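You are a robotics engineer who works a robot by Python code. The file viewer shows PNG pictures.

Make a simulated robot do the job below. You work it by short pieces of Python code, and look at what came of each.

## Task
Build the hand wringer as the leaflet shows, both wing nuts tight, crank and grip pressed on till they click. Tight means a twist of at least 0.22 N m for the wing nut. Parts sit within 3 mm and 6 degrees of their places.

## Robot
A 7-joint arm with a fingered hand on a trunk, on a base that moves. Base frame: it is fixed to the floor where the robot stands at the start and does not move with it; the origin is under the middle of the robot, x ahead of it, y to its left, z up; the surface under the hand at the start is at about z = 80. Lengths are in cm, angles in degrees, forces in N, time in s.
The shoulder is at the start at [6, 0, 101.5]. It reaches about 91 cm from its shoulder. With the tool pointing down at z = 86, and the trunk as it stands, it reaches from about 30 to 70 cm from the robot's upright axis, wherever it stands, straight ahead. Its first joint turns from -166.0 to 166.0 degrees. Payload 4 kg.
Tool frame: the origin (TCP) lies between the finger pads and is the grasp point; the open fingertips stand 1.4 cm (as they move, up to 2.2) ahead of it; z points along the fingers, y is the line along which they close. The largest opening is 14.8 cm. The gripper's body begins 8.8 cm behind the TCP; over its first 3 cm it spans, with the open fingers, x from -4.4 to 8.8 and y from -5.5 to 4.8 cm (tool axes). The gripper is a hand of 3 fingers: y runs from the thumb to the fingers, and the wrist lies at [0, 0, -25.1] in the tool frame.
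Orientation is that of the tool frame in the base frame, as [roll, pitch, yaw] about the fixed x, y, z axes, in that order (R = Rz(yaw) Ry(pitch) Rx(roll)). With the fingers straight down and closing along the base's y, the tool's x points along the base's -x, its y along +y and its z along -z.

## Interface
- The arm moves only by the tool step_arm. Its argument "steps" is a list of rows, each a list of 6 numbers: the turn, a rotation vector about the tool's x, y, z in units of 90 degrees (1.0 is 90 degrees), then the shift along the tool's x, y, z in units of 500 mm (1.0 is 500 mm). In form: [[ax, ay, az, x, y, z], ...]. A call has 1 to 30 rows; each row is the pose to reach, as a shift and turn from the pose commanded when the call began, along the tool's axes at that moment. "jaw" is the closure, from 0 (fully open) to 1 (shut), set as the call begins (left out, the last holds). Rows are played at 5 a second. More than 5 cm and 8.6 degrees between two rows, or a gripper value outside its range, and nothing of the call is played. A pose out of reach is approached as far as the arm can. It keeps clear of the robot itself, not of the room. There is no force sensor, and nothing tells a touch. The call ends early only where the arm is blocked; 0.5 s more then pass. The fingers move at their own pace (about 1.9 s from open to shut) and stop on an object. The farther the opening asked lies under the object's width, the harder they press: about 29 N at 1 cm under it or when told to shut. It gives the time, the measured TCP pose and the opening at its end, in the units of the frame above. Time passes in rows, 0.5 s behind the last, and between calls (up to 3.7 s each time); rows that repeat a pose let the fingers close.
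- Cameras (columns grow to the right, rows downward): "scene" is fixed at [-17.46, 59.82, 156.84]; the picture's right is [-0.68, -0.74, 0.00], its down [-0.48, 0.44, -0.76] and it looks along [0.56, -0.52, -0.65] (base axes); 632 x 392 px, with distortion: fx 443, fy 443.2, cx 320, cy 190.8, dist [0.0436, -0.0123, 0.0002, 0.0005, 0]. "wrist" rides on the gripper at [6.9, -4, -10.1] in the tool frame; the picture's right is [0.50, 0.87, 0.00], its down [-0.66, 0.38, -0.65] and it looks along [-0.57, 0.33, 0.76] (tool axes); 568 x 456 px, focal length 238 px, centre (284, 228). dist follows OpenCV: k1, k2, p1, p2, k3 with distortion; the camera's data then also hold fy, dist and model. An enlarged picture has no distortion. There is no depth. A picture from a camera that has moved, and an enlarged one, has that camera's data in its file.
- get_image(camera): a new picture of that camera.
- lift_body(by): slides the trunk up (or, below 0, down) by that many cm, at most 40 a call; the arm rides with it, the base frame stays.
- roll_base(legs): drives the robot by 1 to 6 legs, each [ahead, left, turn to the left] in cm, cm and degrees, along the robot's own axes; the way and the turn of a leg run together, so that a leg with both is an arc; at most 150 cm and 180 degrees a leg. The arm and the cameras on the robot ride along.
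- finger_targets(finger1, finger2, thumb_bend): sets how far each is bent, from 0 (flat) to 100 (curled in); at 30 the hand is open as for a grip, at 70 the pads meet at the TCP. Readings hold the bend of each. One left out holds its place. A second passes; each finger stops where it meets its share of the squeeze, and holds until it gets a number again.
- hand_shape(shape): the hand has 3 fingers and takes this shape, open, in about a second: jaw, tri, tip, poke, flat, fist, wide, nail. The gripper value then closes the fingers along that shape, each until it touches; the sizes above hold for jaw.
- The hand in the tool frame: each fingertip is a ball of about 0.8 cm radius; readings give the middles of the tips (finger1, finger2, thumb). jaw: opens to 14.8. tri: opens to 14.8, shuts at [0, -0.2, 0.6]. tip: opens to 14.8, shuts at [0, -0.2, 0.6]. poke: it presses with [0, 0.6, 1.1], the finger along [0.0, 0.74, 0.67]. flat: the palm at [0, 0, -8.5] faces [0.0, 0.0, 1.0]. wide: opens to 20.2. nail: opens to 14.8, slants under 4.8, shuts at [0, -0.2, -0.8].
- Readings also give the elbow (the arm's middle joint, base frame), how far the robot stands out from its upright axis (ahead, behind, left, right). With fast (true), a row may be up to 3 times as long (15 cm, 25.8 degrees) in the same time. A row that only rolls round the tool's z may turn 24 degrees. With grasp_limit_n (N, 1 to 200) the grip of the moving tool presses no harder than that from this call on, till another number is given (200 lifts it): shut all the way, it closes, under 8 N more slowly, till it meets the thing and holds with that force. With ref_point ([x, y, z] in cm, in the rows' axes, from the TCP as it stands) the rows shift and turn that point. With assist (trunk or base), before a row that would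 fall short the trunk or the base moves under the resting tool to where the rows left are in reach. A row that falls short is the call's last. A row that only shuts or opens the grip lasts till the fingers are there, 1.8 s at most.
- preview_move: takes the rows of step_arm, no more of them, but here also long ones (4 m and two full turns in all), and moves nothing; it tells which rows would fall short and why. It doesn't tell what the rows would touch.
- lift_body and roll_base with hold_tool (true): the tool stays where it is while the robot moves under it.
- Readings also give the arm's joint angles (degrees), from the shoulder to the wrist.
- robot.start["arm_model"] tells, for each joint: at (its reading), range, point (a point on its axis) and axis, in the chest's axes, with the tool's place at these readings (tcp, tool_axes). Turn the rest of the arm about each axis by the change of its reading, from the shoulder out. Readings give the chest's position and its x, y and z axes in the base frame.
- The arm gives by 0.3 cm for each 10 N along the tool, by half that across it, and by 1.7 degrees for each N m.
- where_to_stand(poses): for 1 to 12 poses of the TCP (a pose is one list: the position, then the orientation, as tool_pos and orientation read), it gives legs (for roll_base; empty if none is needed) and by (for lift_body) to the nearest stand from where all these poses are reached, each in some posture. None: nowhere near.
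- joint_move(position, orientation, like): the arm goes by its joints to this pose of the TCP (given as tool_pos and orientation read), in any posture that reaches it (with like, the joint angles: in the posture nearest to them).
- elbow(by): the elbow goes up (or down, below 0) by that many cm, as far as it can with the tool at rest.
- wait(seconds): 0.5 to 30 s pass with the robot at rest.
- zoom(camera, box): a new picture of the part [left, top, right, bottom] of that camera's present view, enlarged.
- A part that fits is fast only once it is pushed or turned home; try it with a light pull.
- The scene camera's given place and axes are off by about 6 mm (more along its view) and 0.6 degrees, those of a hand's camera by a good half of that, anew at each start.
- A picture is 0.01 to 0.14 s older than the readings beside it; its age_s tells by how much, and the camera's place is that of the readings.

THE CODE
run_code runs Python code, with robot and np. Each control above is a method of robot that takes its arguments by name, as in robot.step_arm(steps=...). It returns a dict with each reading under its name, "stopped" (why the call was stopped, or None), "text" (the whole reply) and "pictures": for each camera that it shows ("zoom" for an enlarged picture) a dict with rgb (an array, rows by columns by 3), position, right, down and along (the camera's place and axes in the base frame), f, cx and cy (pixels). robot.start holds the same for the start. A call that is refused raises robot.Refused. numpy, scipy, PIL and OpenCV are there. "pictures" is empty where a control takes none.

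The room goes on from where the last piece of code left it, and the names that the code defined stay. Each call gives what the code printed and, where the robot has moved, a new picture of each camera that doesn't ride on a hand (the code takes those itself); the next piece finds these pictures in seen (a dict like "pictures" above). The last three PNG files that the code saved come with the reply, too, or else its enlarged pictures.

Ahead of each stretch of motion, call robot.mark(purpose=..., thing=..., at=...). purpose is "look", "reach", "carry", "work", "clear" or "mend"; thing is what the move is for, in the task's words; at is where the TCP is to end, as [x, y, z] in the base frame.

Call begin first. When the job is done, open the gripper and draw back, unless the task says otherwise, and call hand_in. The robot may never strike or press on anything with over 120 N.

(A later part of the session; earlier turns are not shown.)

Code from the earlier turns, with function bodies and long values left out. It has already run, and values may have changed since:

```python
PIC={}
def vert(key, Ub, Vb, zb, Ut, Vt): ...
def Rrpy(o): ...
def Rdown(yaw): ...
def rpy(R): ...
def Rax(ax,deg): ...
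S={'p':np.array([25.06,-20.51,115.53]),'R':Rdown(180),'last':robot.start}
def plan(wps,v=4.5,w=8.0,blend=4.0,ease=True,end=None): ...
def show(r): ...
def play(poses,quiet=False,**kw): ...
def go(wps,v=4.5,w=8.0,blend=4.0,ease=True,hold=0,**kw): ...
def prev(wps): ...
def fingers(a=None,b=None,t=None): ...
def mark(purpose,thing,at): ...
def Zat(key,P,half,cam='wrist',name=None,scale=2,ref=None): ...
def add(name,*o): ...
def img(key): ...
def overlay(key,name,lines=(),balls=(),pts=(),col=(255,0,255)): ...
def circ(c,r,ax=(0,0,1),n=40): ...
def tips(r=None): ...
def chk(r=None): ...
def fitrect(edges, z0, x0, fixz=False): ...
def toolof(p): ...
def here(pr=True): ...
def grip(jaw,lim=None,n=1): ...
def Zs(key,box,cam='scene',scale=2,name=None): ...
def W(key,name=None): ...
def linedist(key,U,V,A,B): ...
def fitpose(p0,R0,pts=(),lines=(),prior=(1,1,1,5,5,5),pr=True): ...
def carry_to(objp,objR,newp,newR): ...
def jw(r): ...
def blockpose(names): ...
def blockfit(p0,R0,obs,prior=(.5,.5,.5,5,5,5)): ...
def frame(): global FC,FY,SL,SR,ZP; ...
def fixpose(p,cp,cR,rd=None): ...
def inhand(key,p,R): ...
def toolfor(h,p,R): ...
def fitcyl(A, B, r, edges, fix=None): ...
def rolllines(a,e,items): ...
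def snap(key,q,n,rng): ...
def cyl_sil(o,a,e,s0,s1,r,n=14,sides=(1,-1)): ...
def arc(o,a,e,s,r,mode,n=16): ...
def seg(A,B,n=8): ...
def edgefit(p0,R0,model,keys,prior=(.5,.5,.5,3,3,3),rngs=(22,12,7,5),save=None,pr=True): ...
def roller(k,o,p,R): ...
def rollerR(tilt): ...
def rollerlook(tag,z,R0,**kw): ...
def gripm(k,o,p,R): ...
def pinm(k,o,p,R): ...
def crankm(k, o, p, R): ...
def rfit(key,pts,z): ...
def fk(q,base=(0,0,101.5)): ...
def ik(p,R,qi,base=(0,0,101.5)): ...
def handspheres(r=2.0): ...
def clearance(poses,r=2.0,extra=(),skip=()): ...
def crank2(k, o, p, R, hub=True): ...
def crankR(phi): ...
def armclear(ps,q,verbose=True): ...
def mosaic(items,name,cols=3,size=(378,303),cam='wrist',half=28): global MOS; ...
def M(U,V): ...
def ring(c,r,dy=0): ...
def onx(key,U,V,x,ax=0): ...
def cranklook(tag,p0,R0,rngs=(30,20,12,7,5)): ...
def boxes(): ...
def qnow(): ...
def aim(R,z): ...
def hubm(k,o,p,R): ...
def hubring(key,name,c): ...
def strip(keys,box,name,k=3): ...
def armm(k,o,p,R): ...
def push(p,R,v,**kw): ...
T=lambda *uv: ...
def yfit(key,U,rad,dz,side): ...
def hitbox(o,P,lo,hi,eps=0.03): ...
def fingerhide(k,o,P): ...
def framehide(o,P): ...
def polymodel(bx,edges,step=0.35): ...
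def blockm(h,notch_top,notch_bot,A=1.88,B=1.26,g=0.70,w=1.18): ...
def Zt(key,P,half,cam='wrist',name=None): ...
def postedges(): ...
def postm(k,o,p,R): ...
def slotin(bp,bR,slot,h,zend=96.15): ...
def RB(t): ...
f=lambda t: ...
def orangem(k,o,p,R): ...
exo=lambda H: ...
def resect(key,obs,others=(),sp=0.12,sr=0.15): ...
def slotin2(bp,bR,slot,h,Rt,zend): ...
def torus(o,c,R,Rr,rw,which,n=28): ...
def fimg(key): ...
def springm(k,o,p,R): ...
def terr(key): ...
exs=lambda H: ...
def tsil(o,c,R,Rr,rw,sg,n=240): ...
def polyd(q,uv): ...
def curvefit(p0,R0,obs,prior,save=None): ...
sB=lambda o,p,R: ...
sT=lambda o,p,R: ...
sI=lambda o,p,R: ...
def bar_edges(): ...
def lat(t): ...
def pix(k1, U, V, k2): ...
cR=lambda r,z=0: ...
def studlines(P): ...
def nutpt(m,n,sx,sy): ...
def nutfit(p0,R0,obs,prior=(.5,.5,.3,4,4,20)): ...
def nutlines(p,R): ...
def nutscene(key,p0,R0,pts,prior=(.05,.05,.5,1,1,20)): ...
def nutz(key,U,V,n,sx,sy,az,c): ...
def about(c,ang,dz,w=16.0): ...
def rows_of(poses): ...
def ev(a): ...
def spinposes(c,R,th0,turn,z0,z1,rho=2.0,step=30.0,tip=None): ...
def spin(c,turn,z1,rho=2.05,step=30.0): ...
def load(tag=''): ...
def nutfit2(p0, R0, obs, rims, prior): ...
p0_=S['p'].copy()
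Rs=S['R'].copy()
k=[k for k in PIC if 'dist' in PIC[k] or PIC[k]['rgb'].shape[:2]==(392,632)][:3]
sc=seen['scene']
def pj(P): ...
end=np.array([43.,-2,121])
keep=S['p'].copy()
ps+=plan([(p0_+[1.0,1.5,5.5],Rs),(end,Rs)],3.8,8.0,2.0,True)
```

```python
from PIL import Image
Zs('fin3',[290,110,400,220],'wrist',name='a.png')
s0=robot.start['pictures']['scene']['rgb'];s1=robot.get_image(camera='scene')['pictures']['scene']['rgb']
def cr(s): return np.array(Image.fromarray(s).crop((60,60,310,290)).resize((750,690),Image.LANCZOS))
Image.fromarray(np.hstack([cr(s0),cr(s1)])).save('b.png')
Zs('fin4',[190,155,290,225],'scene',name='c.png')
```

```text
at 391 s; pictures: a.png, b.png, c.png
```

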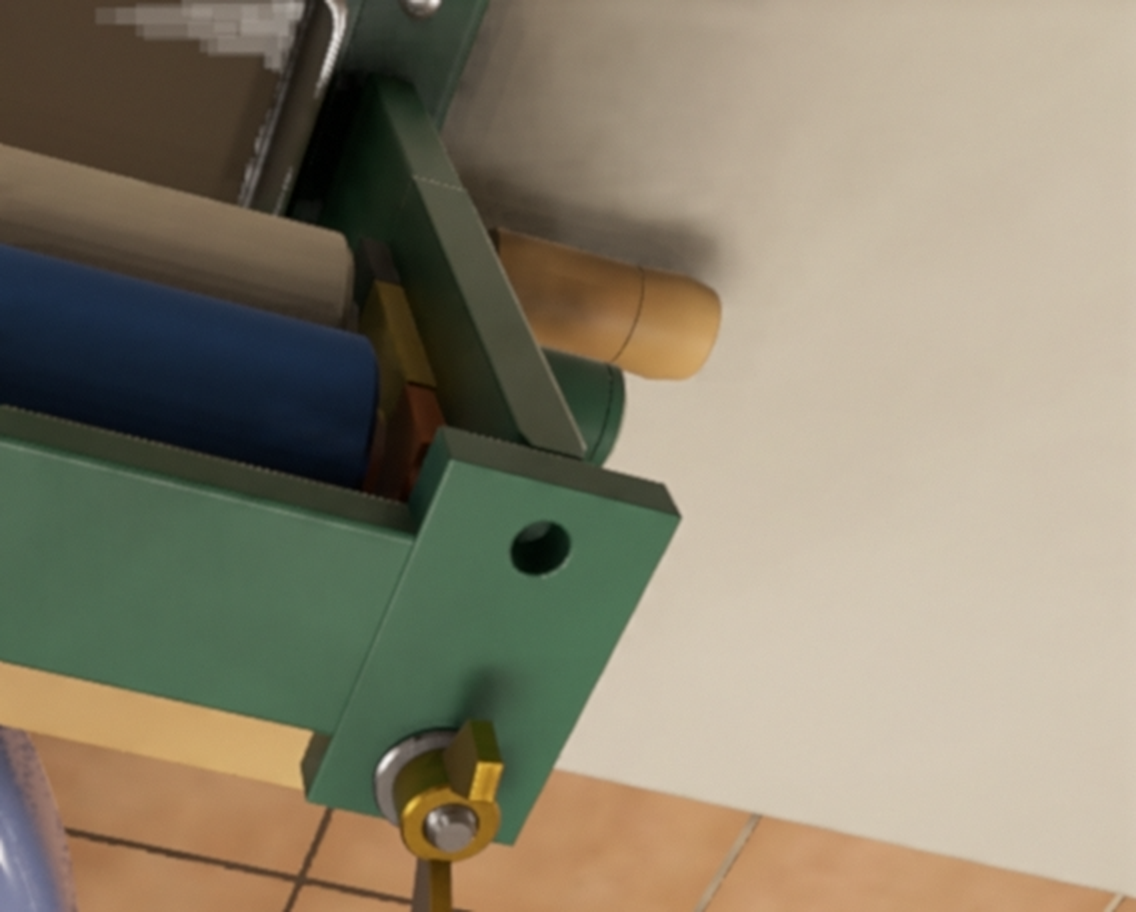

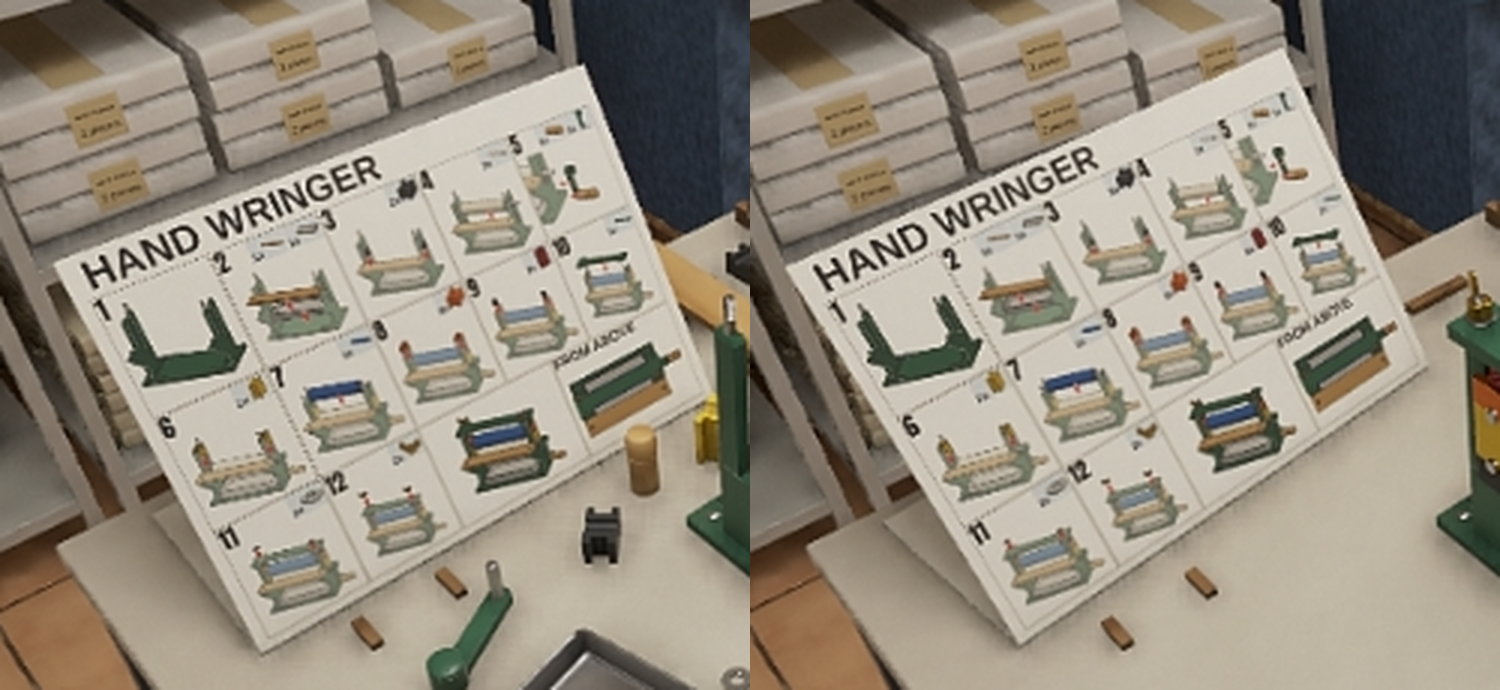

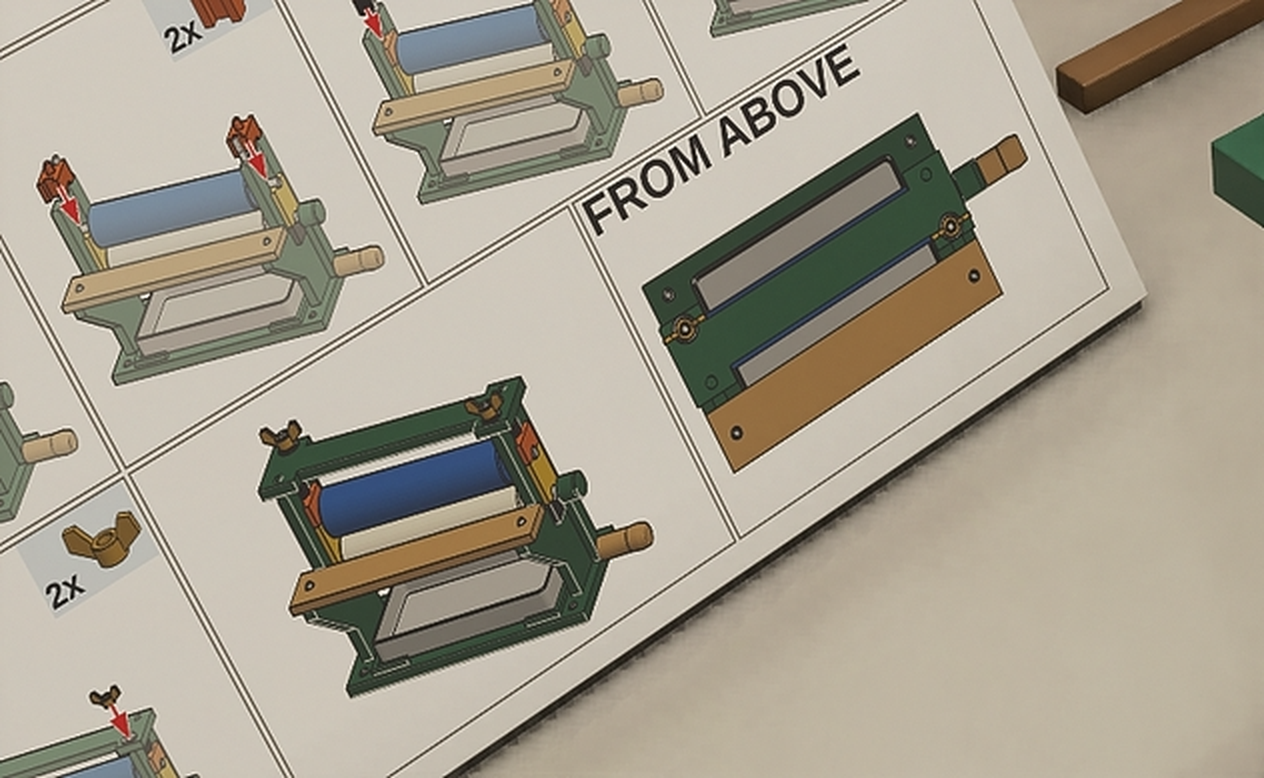

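```python
import cv2
sc=robot.start['pictures']['scene']
K=np.array([[443,0,320],[0,443.2,190.8],[0,0,1.]]);D=np.array([0.0436,-0.0123,0.0002,0.0005,0])
def onplane(u,v,z):
    n=cv2.undistortPoints(np.array([[[u,v]]],float),K,D)[0,0];d=n[0]*np.array(sc['right'])+n[1]*np.array(sc['down'])+np.array(sc['along']);o=np.array(sc['position'])
    return (o+d*(z-o[2])/d[2])[:2]
A=[(262,655,80),(712,393,80),(53,260,104),(583,65,104),(153,513,80)]
B=[(270,645,80),(676,367,80),(37,263,104),(531,49,104),(133,522,80)]
PA=np.array([onplane(u/3+60,v/3+60,z) for u,v,z in A]);PB=np.array([onplane(u/3+60,v/3+60,z) for u,v,z in B])
print(PA.round(1),PB.round(1),np.linalg.norm(PB-PA,axis=1).round(1))
a=PA-PA.mean(0);b=PB-PB.mean(0);ang=np.arctan2((a[:,0]*b[:,1]-a[:,1]*b[:,0]).sum(),(a*b).sum());R2=np.array([[np.cos(ang),-np.sin(ang)],[np.sin(ang),np.cos(ang)]])
T=lambda p:R2@(p-PA.mean(0))+PB.mean(0)
print('turn',np.degrees(ang).round(1))
for n,p in [('foot middle',PA[:2].mean(0)),('sheet middle',PA[:4].mean(0)),('top middle',PA[2:4].mean(0))]: print(n,np.linalg.norm(T(p)-p).round(1))
Zs('fin5',[285,140,335,185],'scene',name='a.png')
Zs('fin6',[110,100,170,150],'wrist',name='b.png')
```

```text
[[53.  45.8]
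 [53.3  3. ]
 [72.6 44.9]
 [72.1  0.6]
 [72.3 45.6]] [[53.5 44.9]
 [58.3  3.1]
 [73.  45.9]
 [77.6  2.2]
 [72.4 47.1]] [1.  5.  1.  5.8 1.6]
turn 6.4
foot middle 2.8
sheet middle 2.8
top middle 3.2
at 391 s; pictures: a.png, b.png
```

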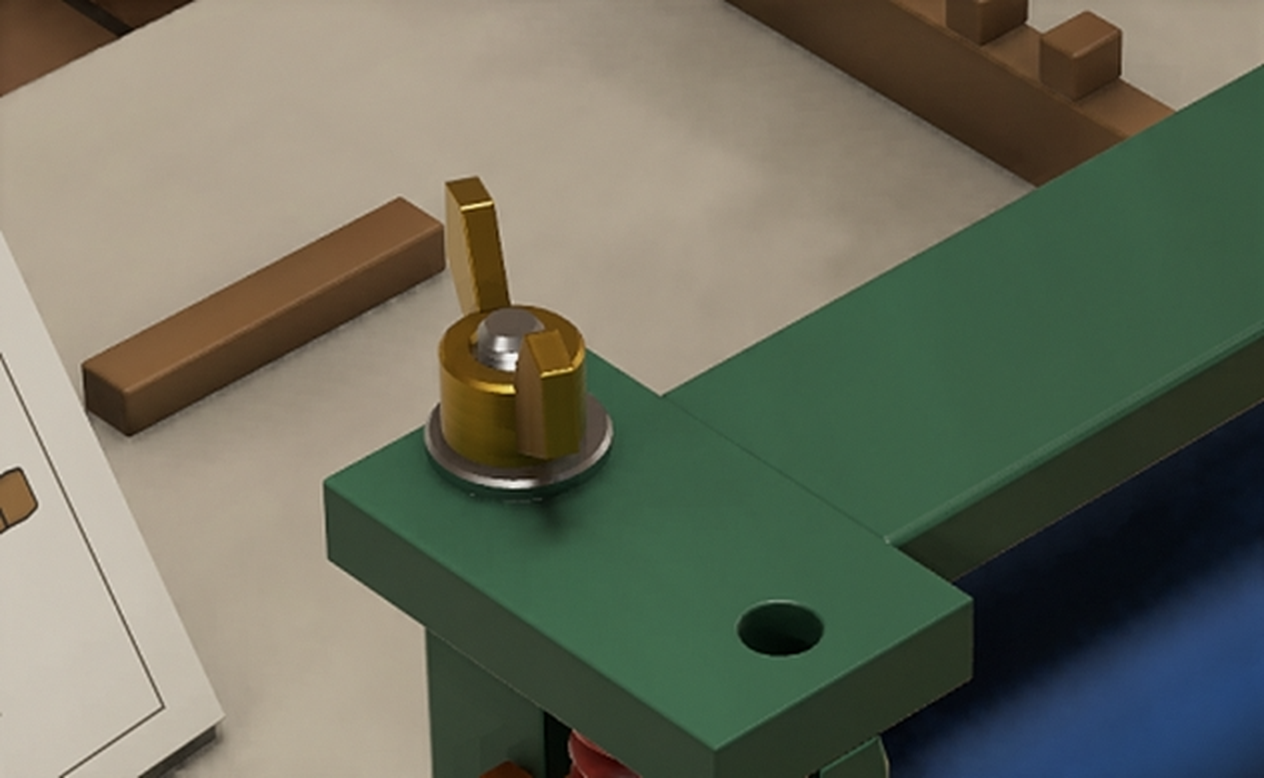

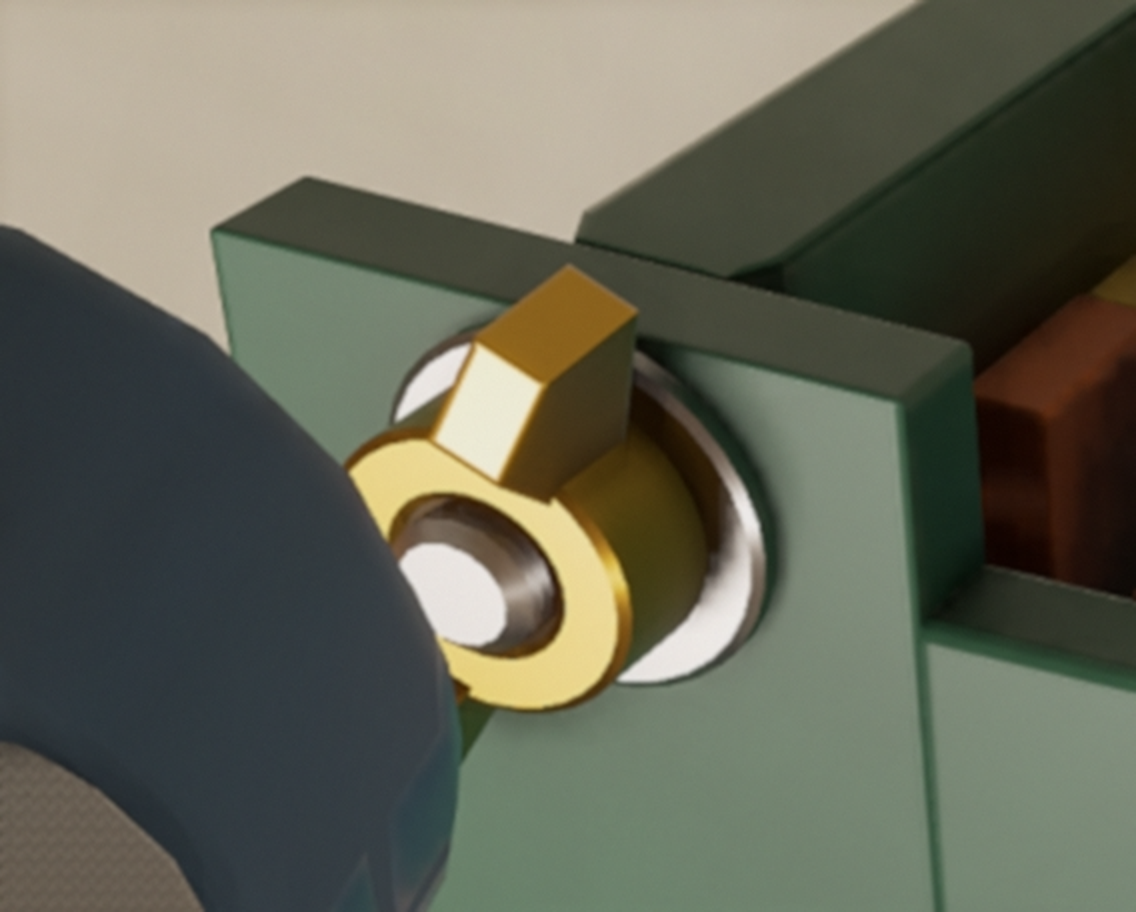

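Request:
hand_in()

```text
Handed in.
```

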